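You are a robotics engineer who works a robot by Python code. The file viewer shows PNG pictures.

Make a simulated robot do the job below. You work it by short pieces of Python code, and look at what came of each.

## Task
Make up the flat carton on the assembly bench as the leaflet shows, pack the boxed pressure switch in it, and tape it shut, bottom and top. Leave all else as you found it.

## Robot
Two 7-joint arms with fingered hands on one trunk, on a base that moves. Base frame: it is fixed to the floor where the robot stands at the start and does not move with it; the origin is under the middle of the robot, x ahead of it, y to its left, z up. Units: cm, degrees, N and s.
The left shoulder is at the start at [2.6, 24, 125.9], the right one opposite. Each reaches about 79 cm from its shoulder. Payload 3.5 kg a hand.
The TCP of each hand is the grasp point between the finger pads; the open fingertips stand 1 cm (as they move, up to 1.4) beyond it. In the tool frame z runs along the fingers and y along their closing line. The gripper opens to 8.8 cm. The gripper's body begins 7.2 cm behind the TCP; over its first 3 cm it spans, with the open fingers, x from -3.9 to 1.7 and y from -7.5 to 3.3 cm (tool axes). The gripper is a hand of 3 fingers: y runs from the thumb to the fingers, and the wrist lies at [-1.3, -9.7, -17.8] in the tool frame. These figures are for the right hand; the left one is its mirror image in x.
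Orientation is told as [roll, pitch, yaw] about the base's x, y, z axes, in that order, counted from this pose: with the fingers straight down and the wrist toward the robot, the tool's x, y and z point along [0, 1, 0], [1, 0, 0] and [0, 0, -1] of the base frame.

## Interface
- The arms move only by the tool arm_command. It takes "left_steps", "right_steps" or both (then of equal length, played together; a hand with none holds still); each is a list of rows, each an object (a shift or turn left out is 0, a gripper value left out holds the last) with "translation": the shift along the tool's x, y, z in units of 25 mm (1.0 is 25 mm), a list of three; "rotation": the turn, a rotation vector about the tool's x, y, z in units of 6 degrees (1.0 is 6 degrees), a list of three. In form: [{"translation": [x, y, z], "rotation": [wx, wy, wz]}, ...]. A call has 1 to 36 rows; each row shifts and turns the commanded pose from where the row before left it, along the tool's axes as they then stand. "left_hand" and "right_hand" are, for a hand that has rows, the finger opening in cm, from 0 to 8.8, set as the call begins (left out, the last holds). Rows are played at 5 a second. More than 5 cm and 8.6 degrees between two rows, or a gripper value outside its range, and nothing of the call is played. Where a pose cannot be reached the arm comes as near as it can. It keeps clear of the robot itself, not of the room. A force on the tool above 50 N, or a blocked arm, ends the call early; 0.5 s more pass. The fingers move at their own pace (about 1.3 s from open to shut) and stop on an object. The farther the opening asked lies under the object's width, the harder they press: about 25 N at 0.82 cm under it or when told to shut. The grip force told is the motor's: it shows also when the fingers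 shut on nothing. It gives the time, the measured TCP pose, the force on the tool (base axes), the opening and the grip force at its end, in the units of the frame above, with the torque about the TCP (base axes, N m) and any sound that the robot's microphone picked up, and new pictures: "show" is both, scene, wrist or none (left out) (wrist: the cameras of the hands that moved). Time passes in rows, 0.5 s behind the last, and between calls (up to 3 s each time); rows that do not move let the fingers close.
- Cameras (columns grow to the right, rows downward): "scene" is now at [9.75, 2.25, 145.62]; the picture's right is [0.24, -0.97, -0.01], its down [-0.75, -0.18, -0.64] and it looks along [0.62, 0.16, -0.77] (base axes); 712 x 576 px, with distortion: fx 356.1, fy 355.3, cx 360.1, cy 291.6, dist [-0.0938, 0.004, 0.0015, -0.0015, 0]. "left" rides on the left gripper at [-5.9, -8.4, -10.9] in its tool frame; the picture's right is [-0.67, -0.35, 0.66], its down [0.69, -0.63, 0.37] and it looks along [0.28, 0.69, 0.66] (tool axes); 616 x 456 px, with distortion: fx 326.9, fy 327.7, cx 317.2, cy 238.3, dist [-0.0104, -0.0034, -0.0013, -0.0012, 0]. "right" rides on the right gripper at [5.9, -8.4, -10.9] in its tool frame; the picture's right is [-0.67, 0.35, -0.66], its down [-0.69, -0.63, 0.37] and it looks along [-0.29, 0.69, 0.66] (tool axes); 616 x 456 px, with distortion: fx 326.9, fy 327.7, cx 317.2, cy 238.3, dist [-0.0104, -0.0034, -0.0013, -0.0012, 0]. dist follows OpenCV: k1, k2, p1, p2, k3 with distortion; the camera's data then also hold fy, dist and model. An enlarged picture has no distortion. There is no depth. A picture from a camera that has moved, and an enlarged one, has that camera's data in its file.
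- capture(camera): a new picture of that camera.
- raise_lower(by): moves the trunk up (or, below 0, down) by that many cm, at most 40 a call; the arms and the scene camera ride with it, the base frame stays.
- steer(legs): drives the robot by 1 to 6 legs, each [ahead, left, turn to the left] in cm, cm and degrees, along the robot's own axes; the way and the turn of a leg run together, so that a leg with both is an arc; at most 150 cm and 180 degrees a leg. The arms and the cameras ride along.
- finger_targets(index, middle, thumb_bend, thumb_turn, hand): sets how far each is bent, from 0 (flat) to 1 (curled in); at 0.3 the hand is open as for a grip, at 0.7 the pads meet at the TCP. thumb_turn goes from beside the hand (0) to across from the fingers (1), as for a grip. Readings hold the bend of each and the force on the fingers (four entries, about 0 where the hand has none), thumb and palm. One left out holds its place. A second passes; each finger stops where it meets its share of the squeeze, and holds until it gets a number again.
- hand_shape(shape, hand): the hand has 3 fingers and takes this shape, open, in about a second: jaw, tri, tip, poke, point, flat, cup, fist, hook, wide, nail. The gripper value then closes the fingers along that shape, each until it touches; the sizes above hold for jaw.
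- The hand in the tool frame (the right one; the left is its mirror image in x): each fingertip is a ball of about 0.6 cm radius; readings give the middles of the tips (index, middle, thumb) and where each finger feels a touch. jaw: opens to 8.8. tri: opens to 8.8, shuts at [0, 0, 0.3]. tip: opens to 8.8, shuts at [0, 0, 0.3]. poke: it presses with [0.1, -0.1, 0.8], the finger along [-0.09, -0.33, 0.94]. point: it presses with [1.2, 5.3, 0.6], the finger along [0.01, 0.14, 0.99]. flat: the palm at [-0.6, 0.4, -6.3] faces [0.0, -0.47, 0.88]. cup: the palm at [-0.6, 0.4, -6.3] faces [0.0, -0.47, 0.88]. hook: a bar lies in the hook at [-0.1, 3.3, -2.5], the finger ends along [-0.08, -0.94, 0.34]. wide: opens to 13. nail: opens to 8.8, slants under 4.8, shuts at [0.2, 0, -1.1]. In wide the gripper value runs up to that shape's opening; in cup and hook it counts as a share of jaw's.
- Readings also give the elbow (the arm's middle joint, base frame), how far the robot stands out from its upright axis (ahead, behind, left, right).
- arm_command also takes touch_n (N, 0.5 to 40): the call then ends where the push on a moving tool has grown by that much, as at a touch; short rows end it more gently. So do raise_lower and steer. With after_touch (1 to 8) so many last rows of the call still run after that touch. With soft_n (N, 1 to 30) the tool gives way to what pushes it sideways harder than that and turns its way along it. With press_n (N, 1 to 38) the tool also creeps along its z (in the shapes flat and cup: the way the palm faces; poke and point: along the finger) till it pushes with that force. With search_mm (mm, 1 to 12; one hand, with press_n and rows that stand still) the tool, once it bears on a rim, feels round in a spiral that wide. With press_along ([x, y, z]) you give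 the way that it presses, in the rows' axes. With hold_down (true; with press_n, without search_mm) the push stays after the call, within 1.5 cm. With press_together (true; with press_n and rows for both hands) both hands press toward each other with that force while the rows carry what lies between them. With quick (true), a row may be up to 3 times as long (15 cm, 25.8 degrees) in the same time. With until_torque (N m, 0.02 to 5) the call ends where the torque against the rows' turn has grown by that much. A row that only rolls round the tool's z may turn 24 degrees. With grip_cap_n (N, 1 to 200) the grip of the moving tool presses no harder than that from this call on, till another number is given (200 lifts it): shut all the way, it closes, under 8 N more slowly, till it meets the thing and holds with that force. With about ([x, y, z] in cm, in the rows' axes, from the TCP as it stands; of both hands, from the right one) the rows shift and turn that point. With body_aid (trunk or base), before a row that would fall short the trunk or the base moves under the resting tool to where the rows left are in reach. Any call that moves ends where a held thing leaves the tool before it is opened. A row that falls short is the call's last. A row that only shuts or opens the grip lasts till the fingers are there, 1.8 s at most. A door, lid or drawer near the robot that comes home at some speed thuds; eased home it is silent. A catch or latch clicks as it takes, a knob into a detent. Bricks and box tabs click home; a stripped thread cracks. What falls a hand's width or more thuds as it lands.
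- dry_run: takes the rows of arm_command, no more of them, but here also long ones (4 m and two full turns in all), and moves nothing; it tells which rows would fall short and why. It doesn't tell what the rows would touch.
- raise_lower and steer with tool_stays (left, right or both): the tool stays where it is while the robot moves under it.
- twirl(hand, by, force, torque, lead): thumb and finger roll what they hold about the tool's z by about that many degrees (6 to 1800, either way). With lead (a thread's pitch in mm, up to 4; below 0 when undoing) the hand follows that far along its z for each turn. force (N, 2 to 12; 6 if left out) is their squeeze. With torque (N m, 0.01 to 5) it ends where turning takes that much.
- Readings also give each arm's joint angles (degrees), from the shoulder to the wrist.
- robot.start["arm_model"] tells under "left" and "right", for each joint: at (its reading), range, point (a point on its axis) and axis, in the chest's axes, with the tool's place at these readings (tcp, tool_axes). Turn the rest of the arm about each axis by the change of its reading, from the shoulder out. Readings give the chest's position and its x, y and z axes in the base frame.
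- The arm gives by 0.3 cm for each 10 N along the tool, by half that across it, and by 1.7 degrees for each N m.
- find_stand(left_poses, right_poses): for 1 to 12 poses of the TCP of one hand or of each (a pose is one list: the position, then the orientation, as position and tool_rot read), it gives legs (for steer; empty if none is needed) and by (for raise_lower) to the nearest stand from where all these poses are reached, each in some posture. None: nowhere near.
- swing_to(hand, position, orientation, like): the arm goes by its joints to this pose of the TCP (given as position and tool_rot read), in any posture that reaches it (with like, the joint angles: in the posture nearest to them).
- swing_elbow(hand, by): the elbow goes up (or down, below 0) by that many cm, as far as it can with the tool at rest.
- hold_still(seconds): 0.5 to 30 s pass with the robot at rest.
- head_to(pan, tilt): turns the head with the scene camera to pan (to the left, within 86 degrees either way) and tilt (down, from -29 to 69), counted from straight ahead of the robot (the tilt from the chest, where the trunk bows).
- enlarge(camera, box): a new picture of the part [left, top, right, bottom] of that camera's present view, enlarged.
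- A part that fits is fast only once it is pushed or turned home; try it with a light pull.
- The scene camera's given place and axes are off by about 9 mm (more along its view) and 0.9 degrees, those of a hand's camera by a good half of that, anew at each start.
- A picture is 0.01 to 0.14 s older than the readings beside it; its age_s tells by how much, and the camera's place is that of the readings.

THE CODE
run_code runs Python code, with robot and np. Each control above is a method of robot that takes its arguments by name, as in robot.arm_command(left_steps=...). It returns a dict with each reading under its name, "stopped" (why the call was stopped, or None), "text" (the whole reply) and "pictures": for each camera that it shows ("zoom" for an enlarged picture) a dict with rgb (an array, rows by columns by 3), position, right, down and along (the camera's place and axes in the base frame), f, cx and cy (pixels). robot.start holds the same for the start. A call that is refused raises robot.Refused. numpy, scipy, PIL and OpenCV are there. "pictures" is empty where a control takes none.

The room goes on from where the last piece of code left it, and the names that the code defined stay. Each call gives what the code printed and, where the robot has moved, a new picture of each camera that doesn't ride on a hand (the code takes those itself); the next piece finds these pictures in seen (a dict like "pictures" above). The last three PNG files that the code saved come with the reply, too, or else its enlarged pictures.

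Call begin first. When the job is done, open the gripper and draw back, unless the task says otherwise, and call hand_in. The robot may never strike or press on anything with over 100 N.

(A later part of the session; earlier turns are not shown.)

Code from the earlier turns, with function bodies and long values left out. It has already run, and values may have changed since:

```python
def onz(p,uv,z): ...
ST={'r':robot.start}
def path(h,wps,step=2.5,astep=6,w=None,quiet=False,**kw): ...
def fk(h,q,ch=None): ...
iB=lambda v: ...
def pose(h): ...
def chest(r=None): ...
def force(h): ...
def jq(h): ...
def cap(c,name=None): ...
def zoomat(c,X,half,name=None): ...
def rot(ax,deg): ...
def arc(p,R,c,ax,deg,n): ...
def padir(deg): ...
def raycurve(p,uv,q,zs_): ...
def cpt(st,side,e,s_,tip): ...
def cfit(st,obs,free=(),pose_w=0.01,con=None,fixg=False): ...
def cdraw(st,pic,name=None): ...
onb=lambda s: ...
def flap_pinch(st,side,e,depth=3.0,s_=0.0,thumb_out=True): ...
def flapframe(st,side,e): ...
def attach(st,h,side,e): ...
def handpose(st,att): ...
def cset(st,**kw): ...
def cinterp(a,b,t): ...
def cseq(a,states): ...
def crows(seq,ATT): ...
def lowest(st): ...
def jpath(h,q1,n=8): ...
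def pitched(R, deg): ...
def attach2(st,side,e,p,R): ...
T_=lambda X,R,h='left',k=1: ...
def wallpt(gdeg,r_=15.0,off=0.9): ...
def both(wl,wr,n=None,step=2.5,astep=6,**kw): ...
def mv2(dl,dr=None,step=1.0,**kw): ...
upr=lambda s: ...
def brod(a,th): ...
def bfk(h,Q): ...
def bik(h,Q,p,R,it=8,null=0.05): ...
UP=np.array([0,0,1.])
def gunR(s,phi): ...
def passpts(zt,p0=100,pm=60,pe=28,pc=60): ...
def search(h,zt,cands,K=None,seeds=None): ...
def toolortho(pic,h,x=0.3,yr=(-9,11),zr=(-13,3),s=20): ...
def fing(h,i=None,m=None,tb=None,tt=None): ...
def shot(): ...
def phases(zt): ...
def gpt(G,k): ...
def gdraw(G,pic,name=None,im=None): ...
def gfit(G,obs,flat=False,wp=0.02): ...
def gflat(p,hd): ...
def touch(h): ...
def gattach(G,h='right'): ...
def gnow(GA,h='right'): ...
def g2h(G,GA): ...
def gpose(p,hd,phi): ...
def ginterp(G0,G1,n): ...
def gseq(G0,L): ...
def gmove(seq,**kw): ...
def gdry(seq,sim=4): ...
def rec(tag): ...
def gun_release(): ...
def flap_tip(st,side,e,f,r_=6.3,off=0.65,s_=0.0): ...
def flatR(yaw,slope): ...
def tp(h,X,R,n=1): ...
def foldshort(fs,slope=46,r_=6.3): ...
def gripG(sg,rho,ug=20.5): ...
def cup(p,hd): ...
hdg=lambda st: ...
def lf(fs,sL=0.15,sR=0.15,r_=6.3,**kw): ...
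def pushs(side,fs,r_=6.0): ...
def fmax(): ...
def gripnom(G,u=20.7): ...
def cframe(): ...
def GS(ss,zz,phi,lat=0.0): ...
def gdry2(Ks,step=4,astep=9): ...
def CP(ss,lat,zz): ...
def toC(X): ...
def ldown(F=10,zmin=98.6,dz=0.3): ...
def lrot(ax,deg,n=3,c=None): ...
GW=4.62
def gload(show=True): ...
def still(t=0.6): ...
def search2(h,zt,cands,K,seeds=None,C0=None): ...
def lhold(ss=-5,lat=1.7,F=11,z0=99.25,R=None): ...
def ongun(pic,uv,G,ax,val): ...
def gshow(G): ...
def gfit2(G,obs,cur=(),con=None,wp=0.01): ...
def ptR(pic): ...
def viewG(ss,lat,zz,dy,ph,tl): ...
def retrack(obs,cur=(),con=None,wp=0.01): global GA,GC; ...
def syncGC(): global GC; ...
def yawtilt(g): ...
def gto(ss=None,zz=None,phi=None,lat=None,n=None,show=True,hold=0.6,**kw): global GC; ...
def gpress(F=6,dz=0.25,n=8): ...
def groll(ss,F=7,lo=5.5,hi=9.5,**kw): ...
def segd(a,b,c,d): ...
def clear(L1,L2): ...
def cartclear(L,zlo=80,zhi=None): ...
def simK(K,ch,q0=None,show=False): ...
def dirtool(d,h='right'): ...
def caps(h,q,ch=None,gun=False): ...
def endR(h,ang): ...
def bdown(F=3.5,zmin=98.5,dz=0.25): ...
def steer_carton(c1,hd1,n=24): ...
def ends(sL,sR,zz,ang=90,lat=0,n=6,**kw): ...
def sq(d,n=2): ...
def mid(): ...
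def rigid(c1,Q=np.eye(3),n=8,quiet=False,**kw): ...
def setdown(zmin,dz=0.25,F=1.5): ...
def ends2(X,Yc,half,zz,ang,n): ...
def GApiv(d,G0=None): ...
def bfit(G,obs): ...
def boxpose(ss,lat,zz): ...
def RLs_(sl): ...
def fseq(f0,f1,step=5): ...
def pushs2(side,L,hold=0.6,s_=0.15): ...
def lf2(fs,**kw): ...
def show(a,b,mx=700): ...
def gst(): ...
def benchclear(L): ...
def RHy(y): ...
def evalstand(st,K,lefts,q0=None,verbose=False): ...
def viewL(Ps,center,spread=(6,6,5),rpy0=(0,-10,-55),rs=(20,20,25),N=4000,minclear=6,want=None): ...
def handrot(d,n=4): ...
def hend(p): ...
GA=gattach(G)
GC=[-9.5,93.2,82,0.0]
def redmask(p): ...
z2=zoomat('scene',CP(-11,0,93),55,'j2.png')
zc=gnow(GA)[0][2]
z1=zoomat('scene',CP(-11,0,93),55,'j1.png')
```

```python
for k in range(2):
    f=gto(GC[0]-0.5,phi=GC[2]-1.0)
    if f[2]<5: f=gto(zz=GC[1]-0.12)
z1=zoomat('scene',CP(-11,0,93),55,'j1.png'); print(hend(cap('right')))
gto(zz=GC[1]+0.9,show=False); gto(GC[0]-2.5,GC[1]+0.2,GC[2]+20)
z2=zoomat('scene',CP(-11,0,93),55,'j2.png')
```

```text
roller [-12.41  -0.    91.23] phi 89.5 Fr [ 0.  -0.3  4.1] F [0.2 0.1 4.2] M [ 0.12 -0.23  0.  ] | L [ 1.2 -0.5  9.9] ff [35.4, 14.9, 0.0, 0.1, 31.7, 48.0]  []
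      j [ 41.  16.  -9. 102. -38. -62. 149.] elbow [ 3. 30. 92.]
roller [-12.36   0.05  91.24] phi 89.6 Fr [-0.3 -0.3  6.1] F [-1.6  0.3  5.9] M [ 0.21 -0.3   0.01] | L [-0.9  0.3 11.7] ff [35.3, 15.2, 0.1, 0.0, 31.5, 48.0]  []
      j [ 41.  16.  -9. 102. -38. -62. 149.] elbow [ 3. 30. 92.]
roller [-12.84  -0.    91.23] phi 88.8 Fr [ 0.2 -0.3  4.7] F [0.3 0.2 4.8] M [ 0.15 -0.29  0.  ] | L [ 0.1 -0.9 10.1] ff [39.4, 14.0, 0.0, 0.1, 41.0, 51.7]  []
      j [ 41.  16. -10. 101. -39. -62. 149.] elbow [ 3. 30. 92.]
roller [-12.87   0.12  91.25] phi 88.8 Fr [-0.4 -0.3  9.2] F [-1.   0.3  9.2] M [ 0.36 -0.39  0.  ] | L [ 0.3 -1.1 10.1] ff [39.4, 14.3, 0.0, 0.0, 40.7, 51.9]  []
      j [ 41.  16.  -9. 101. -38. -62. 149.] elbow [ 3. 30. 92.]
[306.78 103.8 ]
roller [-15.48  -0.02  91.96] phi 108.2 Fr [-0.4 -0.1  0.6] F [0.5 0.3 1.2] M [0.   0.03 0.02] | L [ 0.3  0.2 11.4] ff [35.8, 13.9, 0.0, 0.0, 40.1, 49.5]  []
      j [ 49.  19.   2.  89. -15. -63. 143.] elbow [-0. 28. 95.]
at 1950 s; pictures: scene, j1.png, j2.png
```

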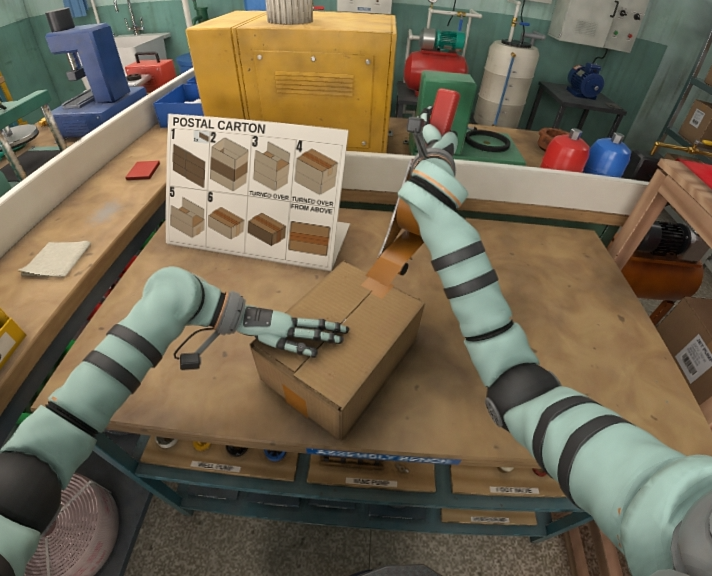

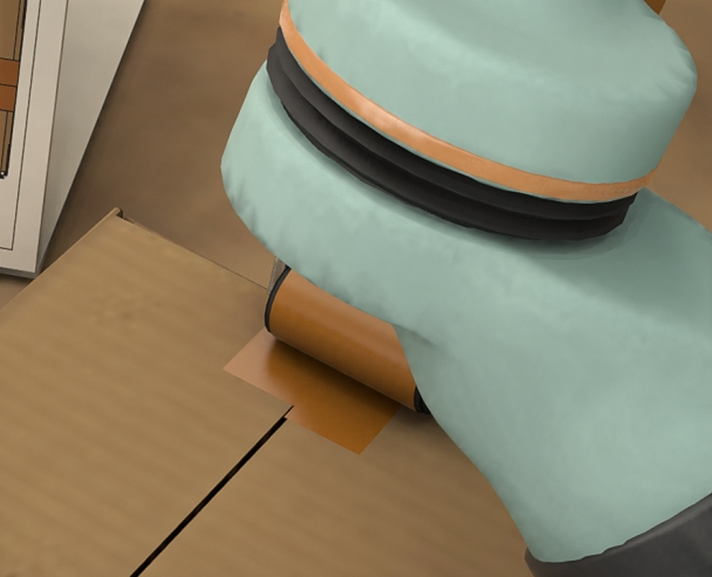

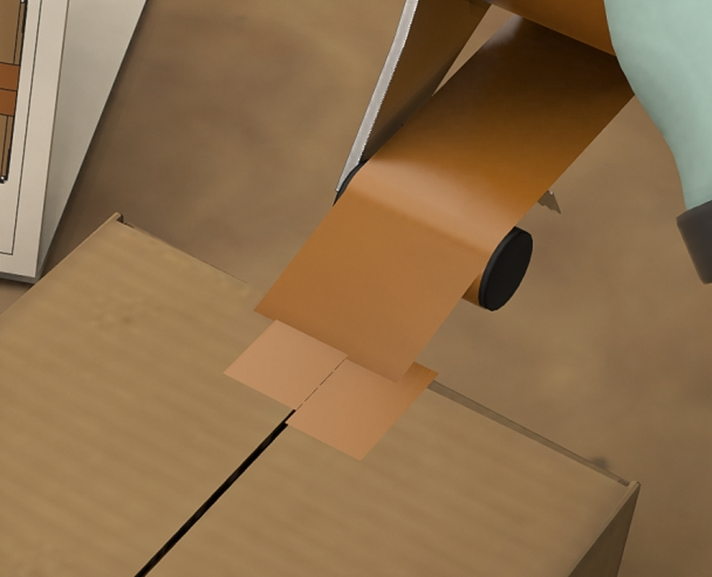

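```python
zc=gnow(GA)[0][2]
G=retrack([(z2,(505,269),'roller'),(z2,(353,195),'rollerb'),(z2,(560,213),'blade')],[(z2,(411,2),'edge')],con=lambda g:[(g[0][2]-zc-0.25)*2],wp=0.02); print(GC)
m,cc,out=simK([(-15.3,91,122),(-15.3,89.2,140),(-13.4,89.2,142),(-13.4,86.2,142)],chest(),show=True); print([(benchclear(caps('right',q,gun=True)),fk('right',q)[2][3].round(0)) for q in out])
ldown(15,zmin=90.4,dz=0.2)
gto(-15.6,91.2,123,lat=0.1); gto(-15.4,89.0,141)
print(cartclear(caps('right',jq('right'),gun=True)),hend(cap('right')))
z2=zoomat('scene',CP(-14,0,92),60,'j2.png'); gdraw(gnow(GA),z2,'d.png')
```

```text
res [ 0.1   0.15 -0.01  0.05 -0.08  0.01 -0.06 -0.07 -0.07 -0.13  0.1  -0.04] d [-0.07 -0.04  0.07 -0.3   1.29 -2.09]
roller [-15.13  -0.    92.19] phi 109.1 axis yaw -2.8 tilt 0.8
[np.float64(-15.134558441133619), np.float64(92.18885211126519), np.float64(109.11615394438805), np.float64(-0.003901165817185564)]
(-15.3, 91, 122) [ 51.  20.   7.  80.  -3. -62. 141.] (np.float64(9.8), 'fore') 0.0
(-15.3, 89.2, 140) [ 56.  22.  12.  62.  10. -61. 139.] (np.float64(9.2), 'fore') 0.0
(-13.4, 89.2, 142) [ 54.  21.  11.  66.  11. -65. 141.] (np.float64(8.7), 'fore') 0.0
(-13.4, 86.2, 142) [ 52.  21.   9.  64.   9. -60. 143.] (np.float64(6.8), 'fore') 0.0
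[((np.float64(9.8), 'upper'), array([ 58., -11.,  96.])), ((np.float64(6.0), 'roll'), array([ 59., -11.,  99.])), ((np.float64(5.6), 'roll'), array([ 59., -11.,  98.])), ((np.float64(2.6), 'roll'), array([ 58., -11.,  97.]))]
[ 1.25  1.6  90.68] [-0.81 -0.45 13.6 ] [6.5, 4.9, 0.0, 0.0, 2.5, 0.0]
[ 1.33  1.55 90.85] [-1.43 -0.01 17.9 ] [8.2, 5.6, 0.0, 0.1, 3.0, 0.0]
roller [-15.74   0.06  91.34] phi 122.8 Fr [-1.  -0.2  1.1] F [-0.7 -0.2  1.4] M [ 0.01 -0.01  0.01] | L [ 1.   0.1 17.9] ff [34.6, 13.9, 0.1, 0.0, 39.4, 48.3]  []
      j [ 53.  20.   8.  78.  -4. -64. 141.] elbow [-1. 27. 97.]
roller [-15.61  -0.04  89.1 ] phi 140.9 Fr [-1.  -0.1  0.6] F [-0.9 -0.1  0.7] M [ 0.03 -0.03  0.02] | L [ 1.1  0.4 17.7] ff [33.4, 14.0, 0.1, 0.0, 38.8, 47.2]  []
      j [ 57.  22.  13.  61.   8. -63. 140.] elbow [-2. 27. 99.]
(np.float64(9.3), 'fore') [307.52  97.69]
at 1958 s; pictures: scene, r.png, j2.png, d.png
```

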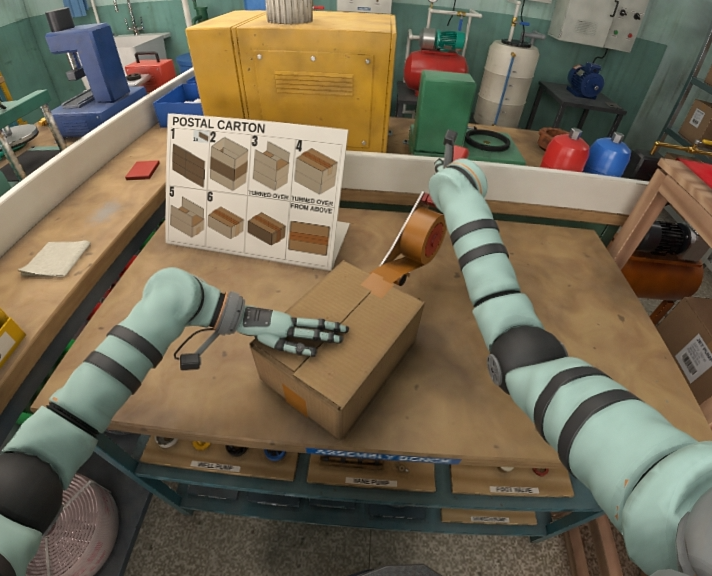

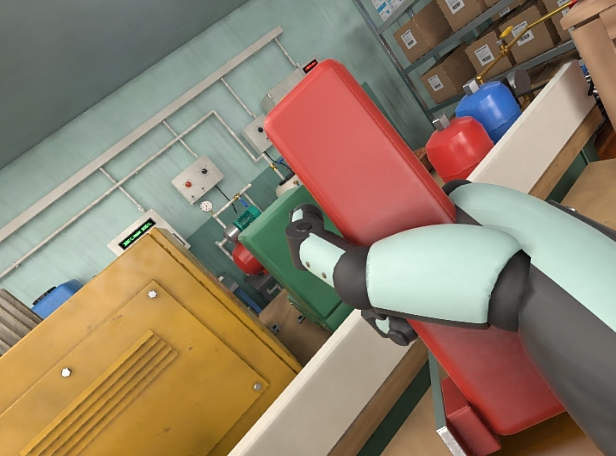

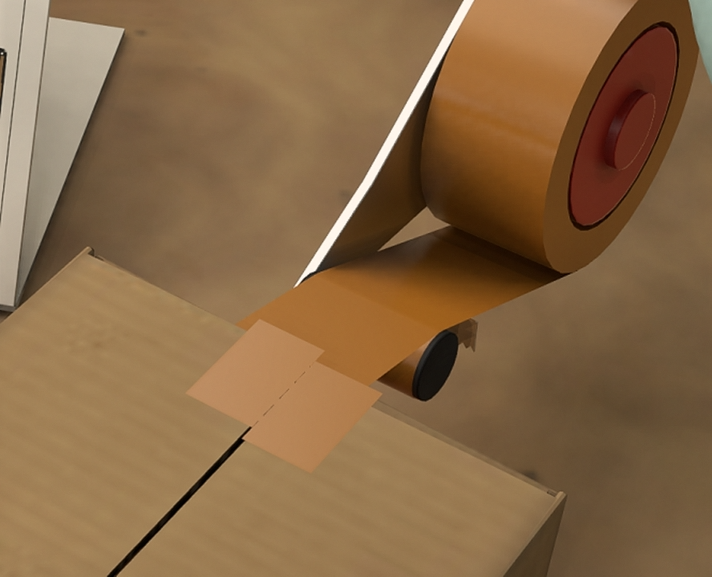

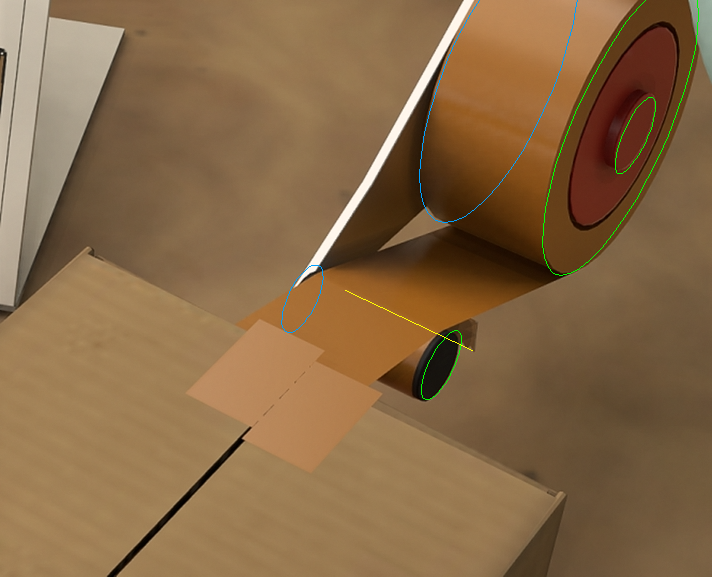

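```python
for k in range(7):
    f=gto(GC[0]+0.4)
    if f[0]<-1.8: break
Gw=gnow(GA)
def handrot(d,n=3):
    c=pose('right')[0]+pose('right')[1]@[0,0.7,-5.2]; Q=rot(-cframe()[2],d); p,R=pose('right')
    r=path('right',[(c+Q@(p-c),Q@R,n)],quiet=True); h=[l for l in r['text'].split('\n') if 'heard' in l]; still(0.8)
    c_,a_,b_,hd_=cframe(); T=np.array([a_,b_,UP]); F=T@(force('right')+UP*GW); M=T@iB(ST['r']['right_moment'])
    print(d,'F',F.round(1),'M',M.round(2),'L',(T@force('left')).round(1),'ff',ST['r']['right_finger forces'],hend(cap('right')).round(0),h); return F,h
for k in range(6):
    F,h=handrot(2)
    if F[0]<-5.2 or h: break
z2=zoomat('scene',CP(-14,0,91),60,'j2.png'); gdraw(Gw,z2,'d.png')
```

```text
roller [-15.25  -0.03  89.01] phi 140.9 Fr [ 0.4  0.1 -0.1] F [ 0.6 -0.4  0.1] M [ 0.05 -0.    0.  ] | L [-0.2 -0.3 16.8] ff [33.4, 14.1, 0.0, 0.1, 38.7, 47.0]  []
      j [ 56.  21.  13.  62.   8. -64. 140.] elbow [-2. 26. 99.]
roller [-14.84   0.04  89.11] phi 140.9 Fr [-0.7  0.1  0.4] F [-0.8  1.1  0.6] M [ 0.02 -0.02  0.04] | L [-0.6  1.3 17.1] ff [33.4, 14.1, 0.1, 0.1, 38.6, 47.0]  []
      j [ 56.  20.  14.  64.   8. -65. 140.] elbow [-1. 27. 98.]
roller [-14.47  -0.02  88.96] phi 140.9 Fr [ 0.5  0.1 -0.1] F [ 0.5 -0.2 -0.4] M [ 0.04 -0.03 -0.01] | L [ 0.6  0.8 17.2] ff [33.5, 14.1, 0.0, 0.1, 38.5, 46.8]  []
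      j [ 55.  20.  14.  65.   8. -66. 140.] elbow [-2. 26. 98.]
roller [-13.9    0.1   89.06] phi 140.9 Fr [-0.   0.1  0.3] F [0.3 0.6 1.2] M [ 0.05 -0.02  0.  ] | L [ 0.3 -0.2 16.7] ff [33.4, 14.1, 0.0, 0.0, 38.4, 46.8]  []
      j [ 55.  20.  14.  66.   8. -66. 140.] elbow [-1. 26. 98.]
roller [-13.64   0.13  88.97] phi 140.9 Fr [ 0.5  0.2 -0. ] F [0.7 0.1 0.3] M [ 0.03 -0.03  0.01] | L [ 0.2  0.5 17.7] ff [33.6, 14.2, 0.0, 0.0, 38.2, 46.9]  []
      j [ 54.  19.  14.  67.   8. -67. 141.] elbow [-1. 27. 97.]
roller [-13.26   0.07  89.1 ] phi 140.9 Fr [-0.1 -0.1  0.2] F [ 0.3 -0.8  0.6] M [-0.01 -0.02  0.01] | L [ 0.9 -0.2 17.2] ff [33.5, 14.3, 0.0, 0.0, 38.2, 46.9]  []
      j [ 54.  18.  14.  68.   7. -68. 141.] elbow [-1. 26. 97.]
roller [-12.86   0.02  89.02] phi 140.8 Fr [-1.  -0.1  0.3] F [-0.8 -0.4  0.4] M [0.02 0.05 0.03] | L [ 1.  -0.6 17.4] ff [32.8, 14.3, 0.0, 0.0, 38.5, 46.1]  []
      j [ 53.  19.  12.  70.   8. -69. 142.] elbow [-1. 27. 97.]
2 F [-0.6 -0.6  0.5] M [-0.22  0.44  0.08] L [-0.6  0.2 17.5] ff [33.2, 13.8, 0.1, 0.1, 38.7, 44.1] [308.  94.] []
2 F [-2.5 -0.9  1.1] M [-0.21  0.52  0.16] L [ 1.2  1.1 16.9] ff [32.7, 13.8, 0.0, 0.0, 39.7, 43.5] [307.  92.] []
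2 F [-2.8  0.3  0.5] M [-0.17  0.6   0.2 ] L [ 0.9 -0.7 16.5] ff [32.5, 13.8, 0.1, 0.1, 40.7, 43.6] [307.  91.] []
2 F [-3.6  0.2  0.5] M [-0.16  0.65  0.2 ] L [ 0.3  0.5 16.6] ff [32.4, 14.0, 0.0, 0.1, 41.4, 43.5] [307.  90.] []
2 F [-3.6 -0.5  0.5] M [-0.18  0.64  0.24] L [ 0.9  0.8 16.9] ff [32.5, 14.8, 0.1, 0.1, 41.6, 43.7] [308.  88.] ['heard: rip']
at 1978 s; pictures: scene, j2.png, d.png
```

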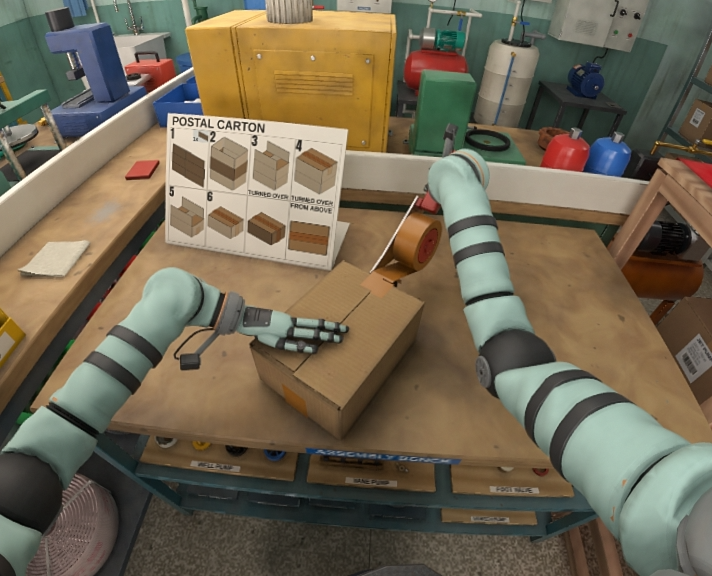

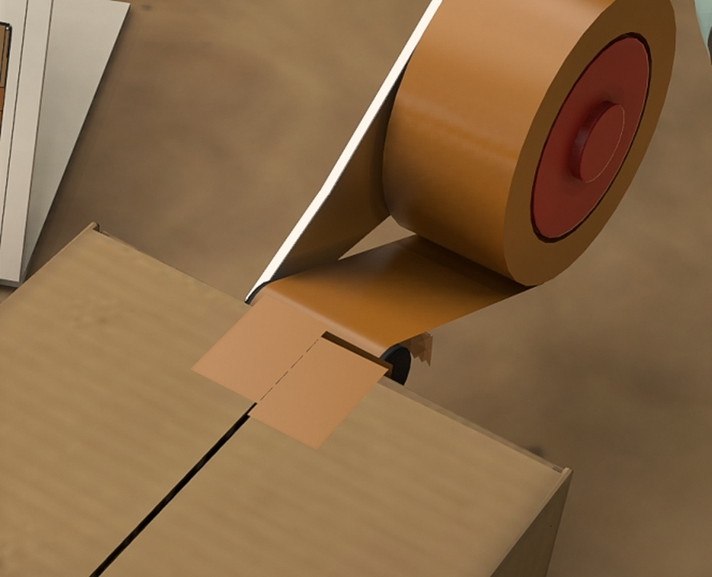

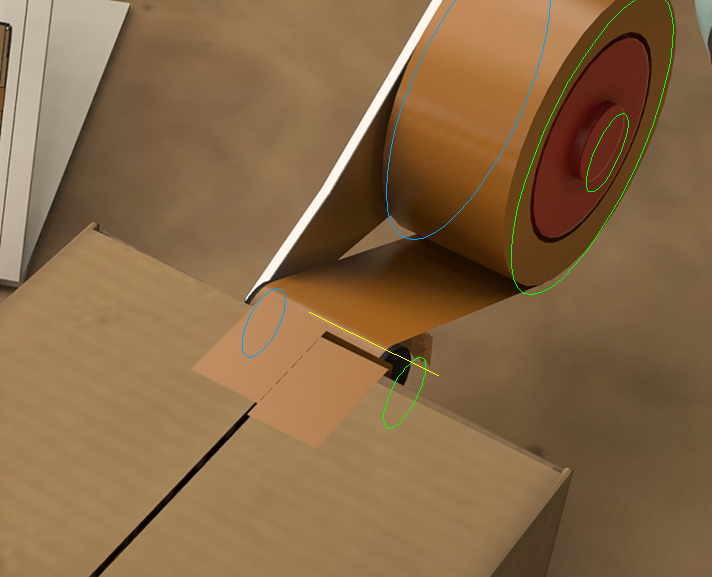

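```python
pr2=cap('right')
def refitG(G0,obs,cur,con,wp=0.01):
    global GA
    G=gfit2(G0,obs,cur,con,wp); GA=gattach(G); syncGC(); return G
G=refitG(Gw,[(z2,(601,142),'hub'),(z2,(394,377),'roller'),(z2,(431,364),'blade'),(z2,(250,299),'pb')],[(z2,(505,235),'rp'),(z2,(530,286),'rp'),(z2,(674,50),'rp'),(z2,(384,160),'rm'),(z2,(435,2),'edge')],lambda g:[(toC(g[0])[0]+13.6)*3])
def wallF(): 
    c_,a_,b_,hd_=cframe(); return (force('right')+UP*GW)@a_
F,h=handrot(2)
for k in range(4):
    f=gto(zz=GC[1]-0.8,hold=1.0)
    if f[0]>-4.6:
        f=gto(GC[0]+0.3,hold=1.0)
print(hend(cap('right')),benchclear(caps('right',jq('right'),gun=True)),cartclear(caps('right',jq('right'),gun=True)))
z2=zoomat('scene',CP(-15,0,90),60,'j2.png'); gdraw(G,z2,'d.png')
```

```text
res [ 0.01  0.03  0.03  0.05  0.06 -0.03 -0.1  -0.02  0.01 -0.02 -0.   -0.02
  0.01 -0.  ] d [ 0.64 -0.16 -0.21 -1.66  0.47 -2.42]
roller [-13.6   -0.64  88.65] phi 140.3 axis yaw -4.3 tilt 3.6
2 F [-4.3  0.4  1.1] M [-0.14  0.7   0.33] L [ 0.3  1.  17.7] ff [32.7, 15.3, 0.1, 0.0, 42.1, 44.0] [308.  87.] []
roller [-13.2   -0.73  88.63] phi 142.2 Fr [-4.9  0.6  0.5] F [-4.6  0.8  1.2] M [0.09 0.38 0.3 ] | L [ 0.7 -0.6 16.5] ff [32.8, 15.6, 0.0, 0.1, 42.0, 44.2]  []
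      j [ 58.  18.  19.  66.  16. -79. 142.] elbow [-1. 25. 99.]
roller [-13.32  -0.7   87.89] phi 142.3 Fr [-4.3  0.6  0.3] F [-4.1  0.7  0.8] M [0.09 0.35 0.27] | L [ 1.5 -0.9 16.6] ff [32.8, 15.7, 0.0, 0.0, 41.5, 44.3]  []
      j [ 57.  18.  18.  65.  16. -78. 142.] elbow [-1. 25. 99.]
  > ['heard: rip']
roller [-13.11  -0.76  87.73] phi 142.1 Fr [-5.2  0.3  0.5] F [-4.8  0.1  1.2] M [0.09 0.4  0.27] | L [ 0.3  0.  17.8] ff [33.1, 16.0, 0.0, 0.0, 42.1, 44.4]  []
      j [ 57.  17.  18.  66.  16. -78. 142.] elbow [-1. 26. 98.]
roller [-12.92  -0.84  87.04] phi 142.2 Fr [-5.6  0.3  0.8] F [-5.8  1.1  0.7] M [0.11 0.36 0.24] | L [ 1.3  0.1 17.1] ff [33.2, 16.2, 0.1, 0.1, 42.1, 44.6]  []
      j [ 56.  17.  18.  65.  16. -77. 141.] elbow [-1. 25. 98.]
  > ['heard: snap, rip']
roller [-13.06  -0.66  86.37] phi 142.3 Fr [-5.   0.2  0.4] F [-4.9  0.1  0.6] M [0.07 0.39 0.24] | L [-0.2 -0.8 17.6] ff [33.3, 16.1, 0.0, 0.1, 42.1, 44.9]  []
      j [ 56.  17.  18.  65.  15. -75. 141.] elbow [-1. 26. 98.]
[308.46  84.51] (np.float64(2.8), 'roll') (np.float64(8.3), 'fore')
at 1989 s; pictures: scene, j2.png, d.png
```

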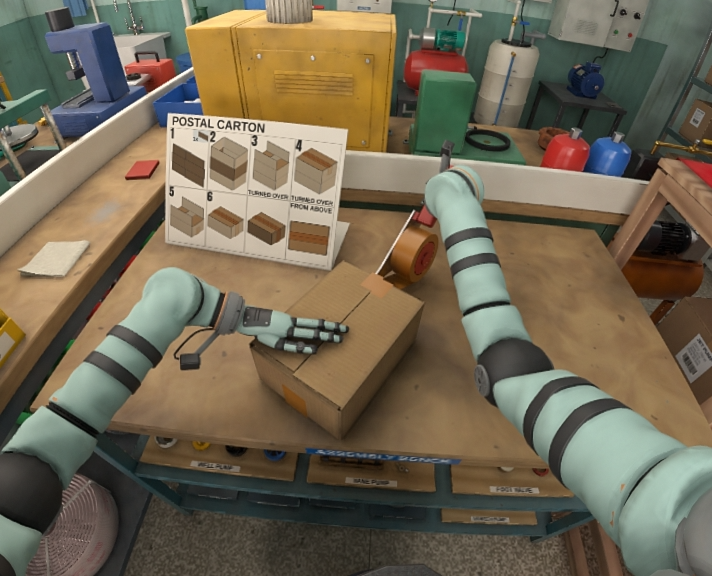

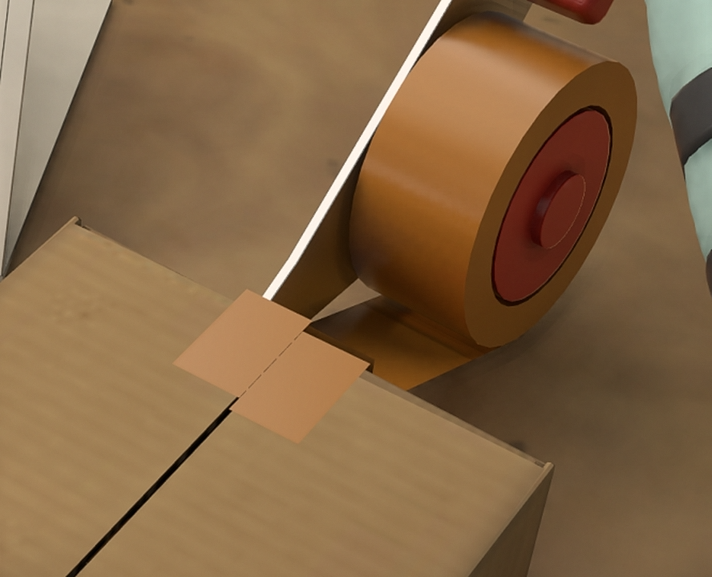

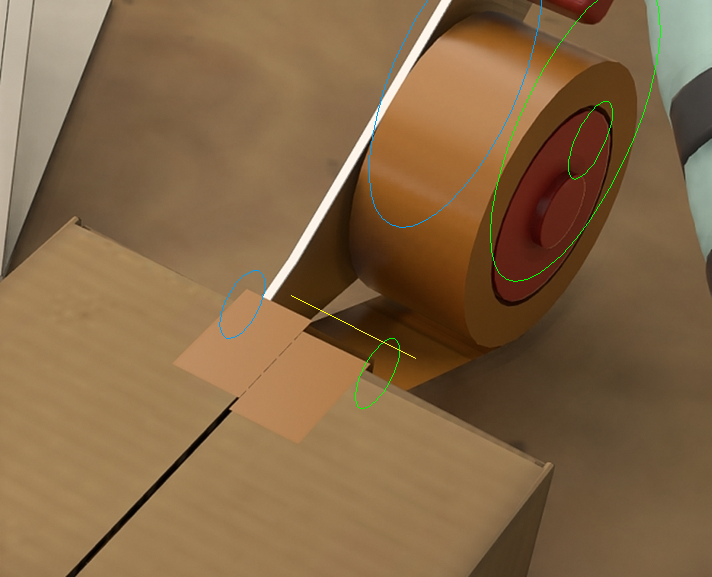

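```python
G=refitG(gnow(GA),[(z2,(562,210),'hub')],[(z2,(467,290),'rp'),(z2,(492,347),'rp'),(z2,(636,95),'rp'),(z2,(608,61),'rp'),(z2,(540,120),'rp'),(z2,(351,235),'rm'),(z2,(400,92),'rm'),(z2,(444,2),'edge'),(z2,(268,297),'edge')],lambda g:[(toC(g[0])[0]+13.6)*3],wp=0.02); print(GC)
for k in range(5):
    f=gto(zz=GC[1]+0.8,hold=1.0)
    if f[0]>-4.8: f=gto(GC[0]+0.2,hold=1.0)
print(hend(cap('right')))
z2=zoomat('scene',CP(-15,0,90),60,'j2.png'); gdraw(gnow(GA),z2,'d.png')
```

```text
res [ 0.01  0.02 -0.02 -0.03 -0.01 -0.    0.04 -0.01  0.01 -0.04 -0.    0.  ] d [-0.09  0.04 -0.15 -1.04 -3.37 -0.24]
roller [-13.6   -0.88  85.13] phi 138.8 axis yaw -4.9 tilt 2.8
[np.float64(-13.59894013398024), np.float64(85.13312824408816), np.float64(138.84131639926366), np.float64(-0.8805141674346518)]
roller [-13.42  -1.02  85.73] phi 138.8 Fr [-3.6  0.4 -0.1] F [-3.1  0.4  0.8] M [0.01 0.43 0.22] | L [ 0.7 -0.5 16.7] ff [33.3, 16.2, 0.0, 0.1, 42.5, 45.2]  []
      j [ 56.  17.  18.  66.  15. -77. 142.] elbow [-1. 26. 98.]
  > ['heard: snap, rip, snap, rip']
roller [-13.29  -0.88  86.01] phi 138.8 Fr [-5.2  0.2  0.6] F [-5.1 -0.8  0.4] M [0.11 0.43 0.24] | L [ 0.4 -0.4 16.6] ff [33.6, 16.6, 0.1, 0.1, 42.5, 45.2]  []
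      j [ 56.  17.  18.  67.  15. -77. 142.] elbow [-0. 26. 98.]
roller [-13.25  -0.97  86.51] phi 138.8 Fr [-3.9  0.4 -0.1] F [-3.8  0.  -0.2] M [0.03 0.43 0.23] | L [ 1.2  0.5 17.1] ff [33.6, 16.5, 0.1, 0.1, 42.6, 45.5]  []
      j [ 56.  17.  19.  67.  15. -78. 142.] elbow [-0. 25. 98.]
  > ['heard: snap, rip']
roller [-13.06  -0.96  86.56] phi 138.7 Fr [-5.5  0.2  0.8] F [-5.3  0.7  1.3] M [0.07 0.44 0.22] | L [ 1.4 -0.6 17.4] ff [33.9, 17.0, 0.0, 0.1, 42.4, 45.4]  []
      j [ 56.  16.  19.  67.  15. -79. 142.] elbow [-0. 25. 98.]
roller [-13.2   -1.07  87.24] phi 138.8 Fr [-4.6  0.1  0.2] F [-4.4 -0.1  0.4] M [0.01 0.45 0.2 ] | L [ 1.   0.1 17.4] ff [33.9, 16.9, 0.0, 0.0, 42.5, 45.7]  []
      j [ 57.  16.  19.  68.  16. -80. 142.] elbow [-0. 25. 98.]
  > ['heard: rip']
roller [-12.93  -0.89  87.25] phi 138.6 Fr [-4.1  0.6  0. ] F [-4.  -0.6 -0.3] M [0.12 0.43 0.27] | L [ 0.9 -1.  17.3] ff [34.4, 17.0, 0.1, 0.1, 42.6, 45.6]  []
      j [ 57.  16.  19.  68.  16. -80. 142.] elbow [-0. 25. 98.]
roller [-12.98  -0.95  88.11] phi 138.7 Fr [-4.2  0.3 -0. ] F [-4.1  0.6  0.3] M [0.03 0.46 0.2 ] | L [ 0.9 -1.2 17.2] ff [34.3, 16.8, 0.0, 0.0, 42.5, 45.8]  []
      j [ 57.  16.  20.  69.  16. -82. 142.] elbow [-1. 25. 98.]
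  > ['heard: rip']
roller [-12.81  -0.9   88.19] phi 138.6 Fr [-5.1  0.3  0.4] F [-5.2 -0.3  0.1] M [0.07 0.45 0.27] | L [ 1.7 -0.5 17. ] ff [34.6, 17.2, 0.0, 0.0, 42.8, 45.9]  []
      j [ 57.  16.  20.  69.  16. -82. 142.] elbow [-1. 25. 98.]
roller [-12.82  -0.99  88.93] phi 138.6 Fr [-4.5  0.4 -0.1] F [-4.4  0.4  0.1] M [0.05 0.51 0.23] | L [ 0.6  0.3 17.7] ff [34.7, 17.1, 0.0, 0.0, 43.1, 46.2]  []
      j [ 58.  16.  20.  70.  16. -83. 142.] elbow [-1. 25. 99.]
roller [-12.66  -0.84  88.9 ] phi 138.6 Fr [-4.9  0.3  0.3] F [-4.8 -0.6  0.3] M [0.05 0.46 0.26] | L [ 0.9  0.5 17.7] ff [34.9, 17.2, 0.0, 0.1, 42.9, 46.2]  []
      j [ 57.  16.  19.  70.  17. -84. 143.] elbow [-0. 25. 98.]
[310.32  81.47]
at 2008 s; pictures: scene, j2.png, d.png
```

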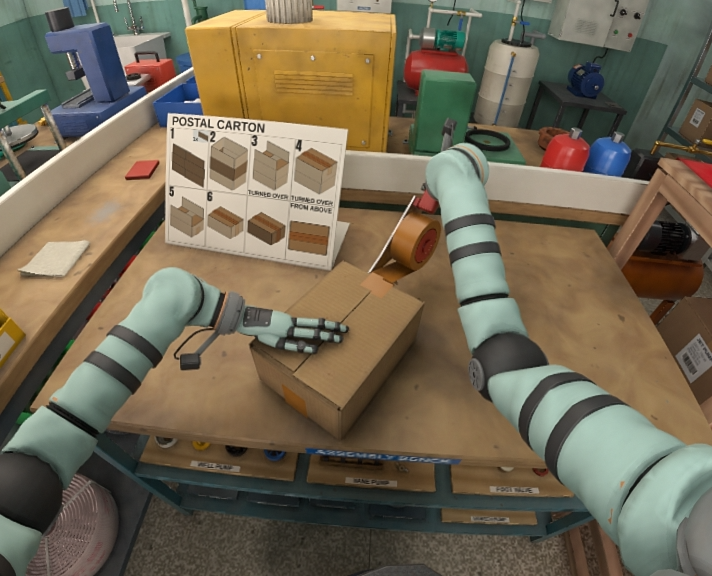

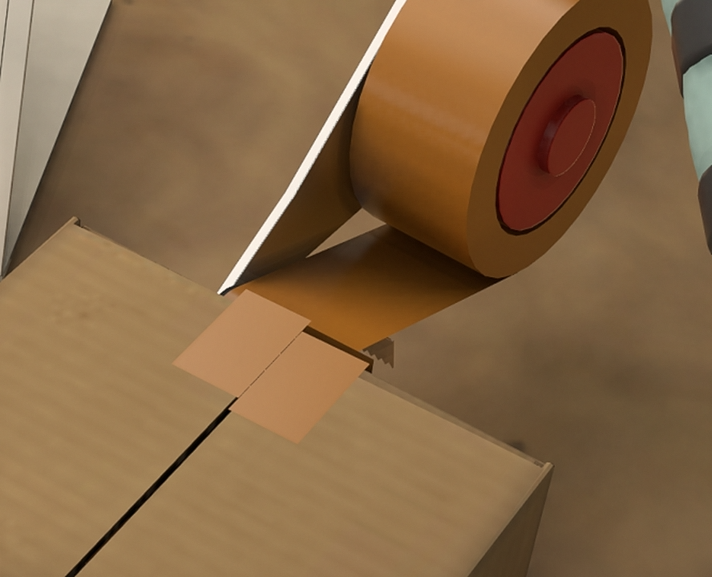

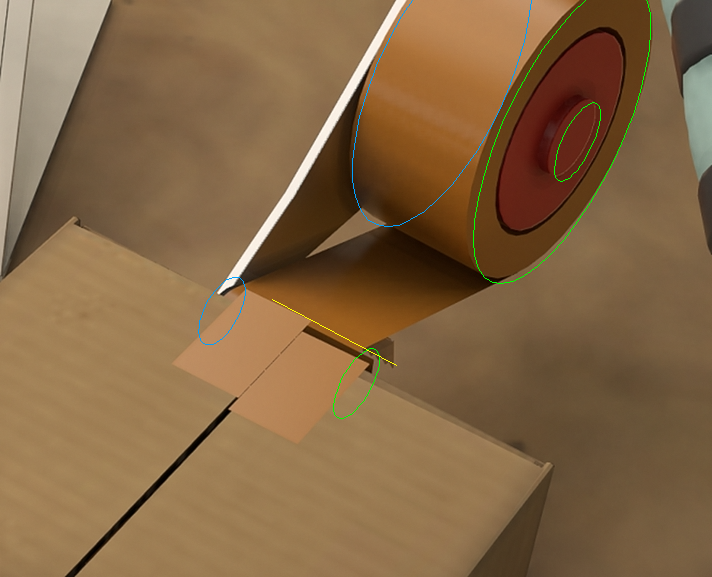

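```python
for k in range(2):
    f=gto(GC[0]+0.12,GC[1]+0.65,hold=1.0)
    if f[0]>-4.6: f=gto(GC[0]+0.15,hold=1.0)
z1=zoomat('scene',CP(-15,0,90),60,'j1.png')
F,h=handrot(-5,4); F,h=handrot(-4,4); syncGC()
gto(GC[0]-2.0); print(hend(cap('right')))
z2=zoomat('scene',CP(-15,0,90),60,'j2.png'); gdraw(gnow(GA),z2,'d.png')
```

```text
roller [-12.41  -1.09  89.56] phi 138.6 Fr [-3.7  0.5 -0.3] F [-3.3  0.2  0.4] M [0.05 0.48 0.24] | L [ 0.6 -0.6 17.9] ff [35.0, 17.2, 0.1, 0.1, 43.1, 46.3]  []
      j [ 58.  16.  20.  71.  17. -85. 143.] elbow [-0. 25. 98.]
roller [-12.31  -0.93  89.63] phi 138.6 Fr [-5.3  0.4  0.4] F [-4.7 -0.1  1.2] M [0.08 0.51 0.29] | L [ 1.   0.  18.2] ff [35.5, 17.6, 0.0, 0.1, 43.4, 46.3]  []
      j [ 58.  16.  20.  71.  17. -85. 143.] elbow [-0. 25. 98.]
roller [-12.17  -1.03  90.14] phi 138.6 Fr [-3.8  0.4 -0.5] F [-3.2 -0.   0.6] M [0.02 0.53 0.23] | L [ 0.4  0.1 17.4] ff [35.6, 17.8, 0.0, 0.0, 43.4, 46.6]  []
      j [ 58.  16.  20.  72.  17. -86. 143.] elbow [-0. 24. 98.]
roller [-11.95  -0.84  90.26] phi 138.6 Fr [-5.5  0.5  0.4] F [-5.2 -0.   0.7] M [0.07 0.51 0.32] | L [ 1.7  1.  17.1] ff [35.8, 17.9, 0.0, 0.0, 43.4, 46.5]  []
      j [ 58.  15.  20.  72.  17. -87. 143.] elbow [-0. 24. 98.]
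-5 F [-2.5  0.6  1.4] M [-0.17  0.58  0.14] L [ 0.8 -0.5 16.4] ff [33.8, 16.3, 0.0, 0.0, 40.6, 46.9] [310.  83.] []
-4 F [-0.8  0.1  0.1] M [-0.2   0.38  0.06] L [-0.1  0.1 18. ] ff [33.8, 16.5, 0.0, 0.1, 39.3, 49.0] [309.  86.] []
roller [-15.61  -1.14  87.68] phi 130.8 Fr [ 0.2  0.  -0.1] F [0.5 0.4 0.4] M [ 0.   -0.   -0.01] | L [-0.5 -0.4 17.5] ff [34.4, 16.1, 0.0, 0.0, 38.5, 49.9]  []
      j [ 57.  18.  16.  69.  11. -75. 141.] elbow [-1. 26. 98.]
[307.91  88.34]
at 2021 s; pictures: scene, j1.png, j2.png, d.png
```

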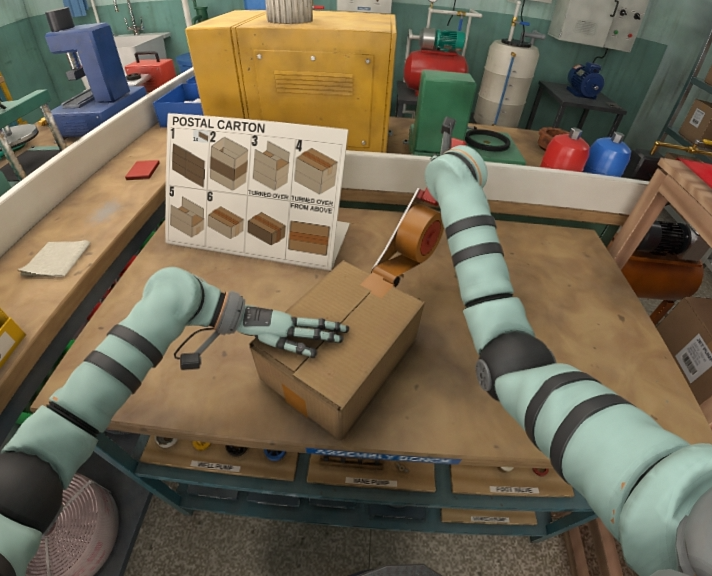

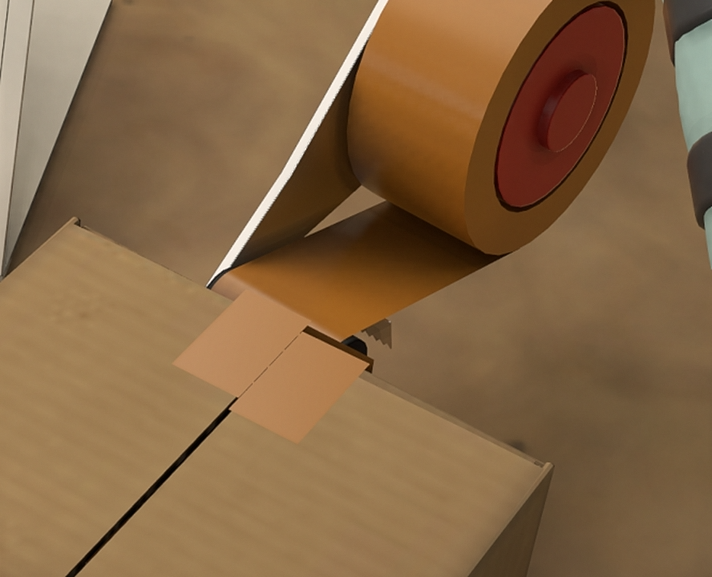

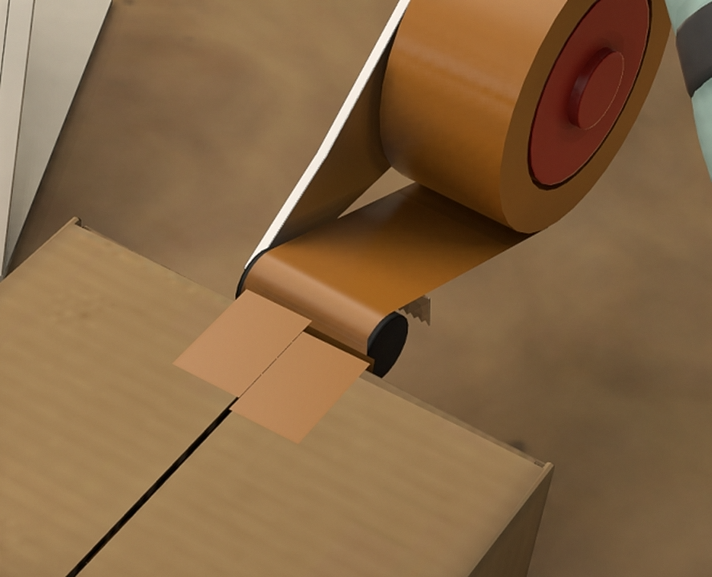

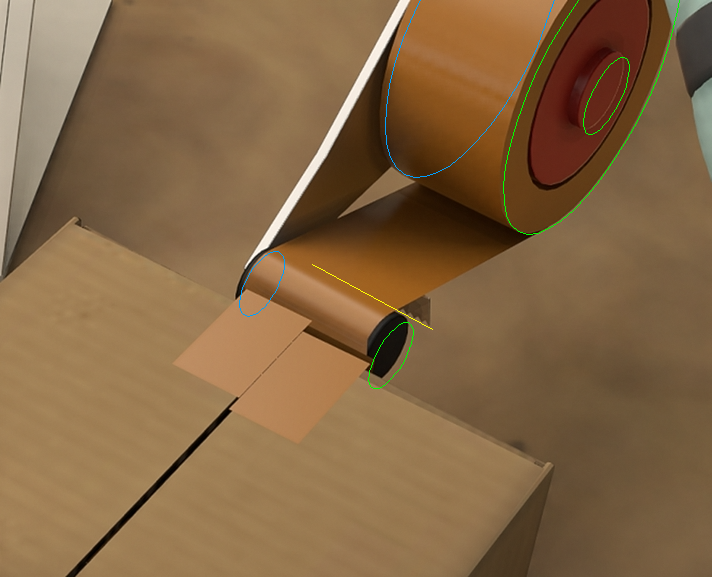

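```python
pr2=cap('right')
G=refitG(gnow(GA),[(z2,(602,89),'hub'),(z2,(387,346),'roller'),(z2,(431,324),'blade'),(z2,(246,264),'pb'),(pr2,hend(pr2),'heR')],[(z2,(502,180),'rp'),(z2,(527,233),'rp'),(z2,(381,120),'rm'),(z2,(402,2),'edge')],None,wp=0.01)
gto(-15.6,92.8,120,lat=0,show=False)
gmove(gseq(gnow(GA),[(GS(-13,92.9,100,0),8)]),quiet=True); print([l for l in ST['r']['text'].split('\n') if 'heard' in l]); still(1.5); syncGC(); gload(); print(hend(cap('right')))
z2=zoomat('scene',CP(-11,0,94),55,'j2.png'); gdraw(gnow(GA),z2,'d.png')
```

```text
res [-0.06  0.13  0.05 -0.   -0.06 -0.03 -0.04  0.02 -0.14 -0.11  0.04  0.02
 -0.04 -0.09] d [ 0.23 -0.24 -0.13  1.49  2.43 -0.22]
roller [-15.27  -1.12  88.37] phi 133.6 axis yaw -5.8 tilt 2.0
[]
roller [-12.97  -0.07  92.83] phi 99.9 Fr [-0.5 -0.3  0.7] F [ 0.1 -1.9  0.6] M [0.02 0.06 0.02] | L [-0.5  0.6 17.1] ff [36.8, 16.2, 0.1, 0.1, 38.1, 53.2]  []
[307.67  92.49]
at 2028 s; pictures: scene, j2.png, d.png
```

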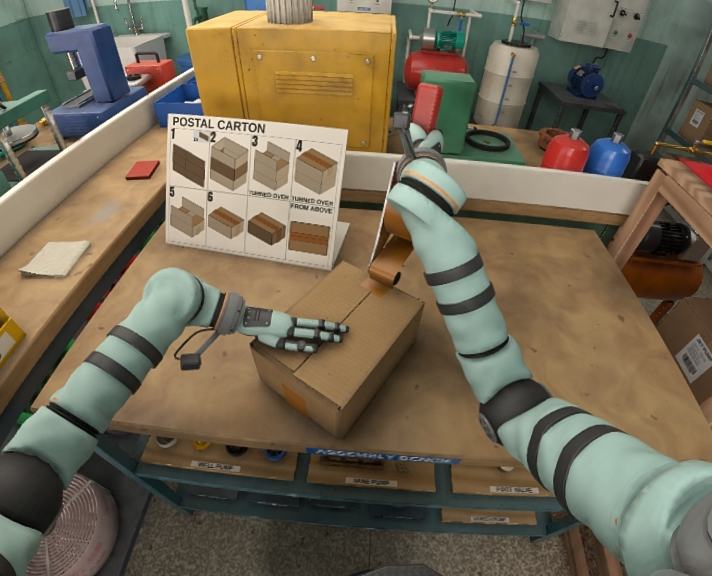

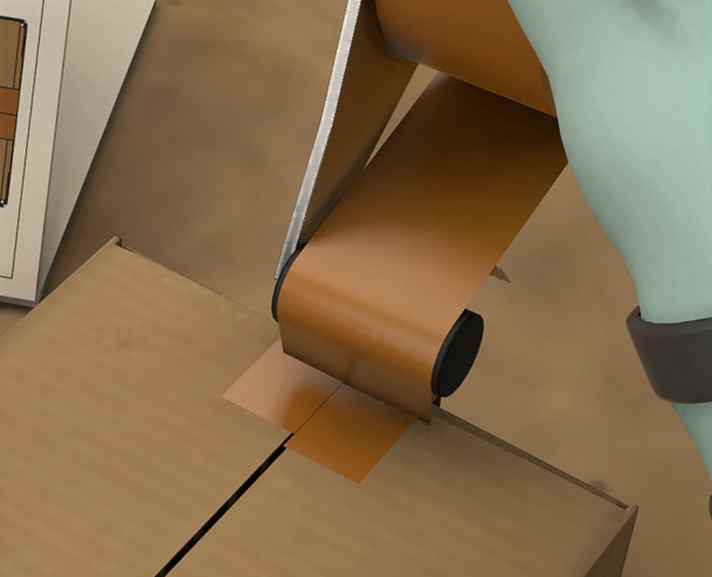

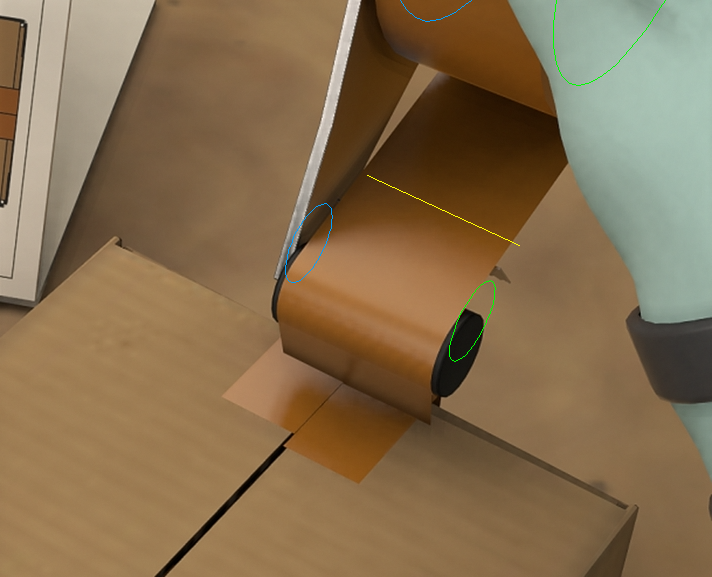

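```python
zc=gnow(GA)[0][2]
G=retrack([(z2,(458,353),'roller'),(z2,(294,284),'rollerb'),(z2,(510,282),'blade')],[(z2,(355,2),'edge'),(z2,(378,20),'rm')],con=lambda g:[(g[0][2]-zc-0.15)*1.5],wp=0.02); print(GC)
gto(-12.2,92.2,89,lat=0.0)
for k in range(8):
    f=gto(zz=GC[1]-0.18)
    if f[2]>5.5: break
z1=zoomat('scene',CP(-11,0,93),55,'j1.png'); gdraw(gnow(GA),z1,'d.png'); print(hend(cap('right')))
```

```text
res [ 0.13  0.14 -0.04 -0.03 -0.08  0.01 -0.08 -0.07 -0.03 -0.12  0.08 -0.02
 -0.07] d [-0.6   0.16 -0.31  1.26  2.88  2.27]
roller [-11.3    0.53  92.93] phi 103.0 axis yaw 2.3 tilt 0.2
[np.float64(-11.300604479835187), np.float64(92.93265141574634), np.float64(103.04600892692032), np.float64(0.5340651255689489)]
roller [-12.28   0.16  92.27] phi 89.2 Fr [-0.4 -0.2  0.7] F [-0.6 -0.5  0.6] M [0.01 0.05 0.02] | L [-0.1 -0.  17.1] ff [38.2, 15.9, 0.0, 0.0, 38.2, 53.9]  []
      j [ 43.  18.  -9. 106. -21. -68. 142.] elbow [ 1. 30. 93.]
roller [-12.29   0.    92.01] phi 89.2 Fr [ 0.1  0.2 -0.3] F [-0.1  0.4 -0.3] M [ 0.02 -0.01  0.03] | L [-0.8  0.9 17.6] ff [38.0, 16.0, 0.0, 0.1, 38.0, 53.8]  []
      j [ 43.  18.  -9. 106. -21. -67. 142.] elbow [ 2. 30. 93.]
roller [-12.4   -0.06  91.84] phi 89.2 Fr [ 0.   0.1 -0.1] F [0.  0.5 0. ] M [ 0.    0.   -0.02] | L [-1.1  1.6 17.9] ff [38.1, 15.9, 0.1, 0.0, 38.0, 53.8]  []
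      j [ 43.  18.  -9. 106. -21. -67. 143.] elbow [ 2. 30. 92.]
roller [-12.34   0.03  91.59] phi 89.2 Fr [-0.1  0.   0.6] F [0.6 0.2 0.8] M [0.04 0.02 0.02] | L [-0.2 -0.1 16.3] ff [38.1, 16.2, 0.0, 0.0, 37.9, 53.9]  []
      j [ 42.  18.  -9. 106. -22. -67. 143.] elbow [ 2. 30. 92.]
roller [-12.23   0.01  91.42] phi 89.2 Fr [-0.3 -0.3  0.9] F [-0.1 -0.3  0.9] M [-0.01  0.04 -0.02] | L [ 0.2  1.1 18.5] ff [38.3, 16.1, 0.0, 0.1, 38.1, 53.8]  []
      j [ 42.  18.  -9. 106. -22. -67. 143.] elbow [ 2. 30. 92.]
roller [-12.16  -0.01  91.5 ] phi 89.4 Fr [-0.4 -0.2  2.8] F [0.1 0.4 3. ] M [ 0.08 -0.04  0.03] | L [-0.8  0.4 17.3] ff [38.5, 16.2, 0.0, 0.0, 37.9, 53.8]  []
      j [ 42.  18. -10. 106. -22. -67. 144.] elbow [ 2. 30. 92.]
  > ['heard: rip']
roller [-12.15   0.13  91.34] phi 89.5 Fr [-0.6 -0.5  5.7] F [-0.7 -0.8  5.6] M [ 0.21 -0.14 -0.01] | L [-0.8 -0.4 17.9] ff [39.2, 16.2, 0.1, 0.1, 38.0, 54.1]  []
      j [ 42.  18. -10. 105. -21. -67. 144.] elbow [ 2. 30. 92.]
[307.96  93.61]
at 2039 s; pictures: scene, r.png, j1.png, d.png
```

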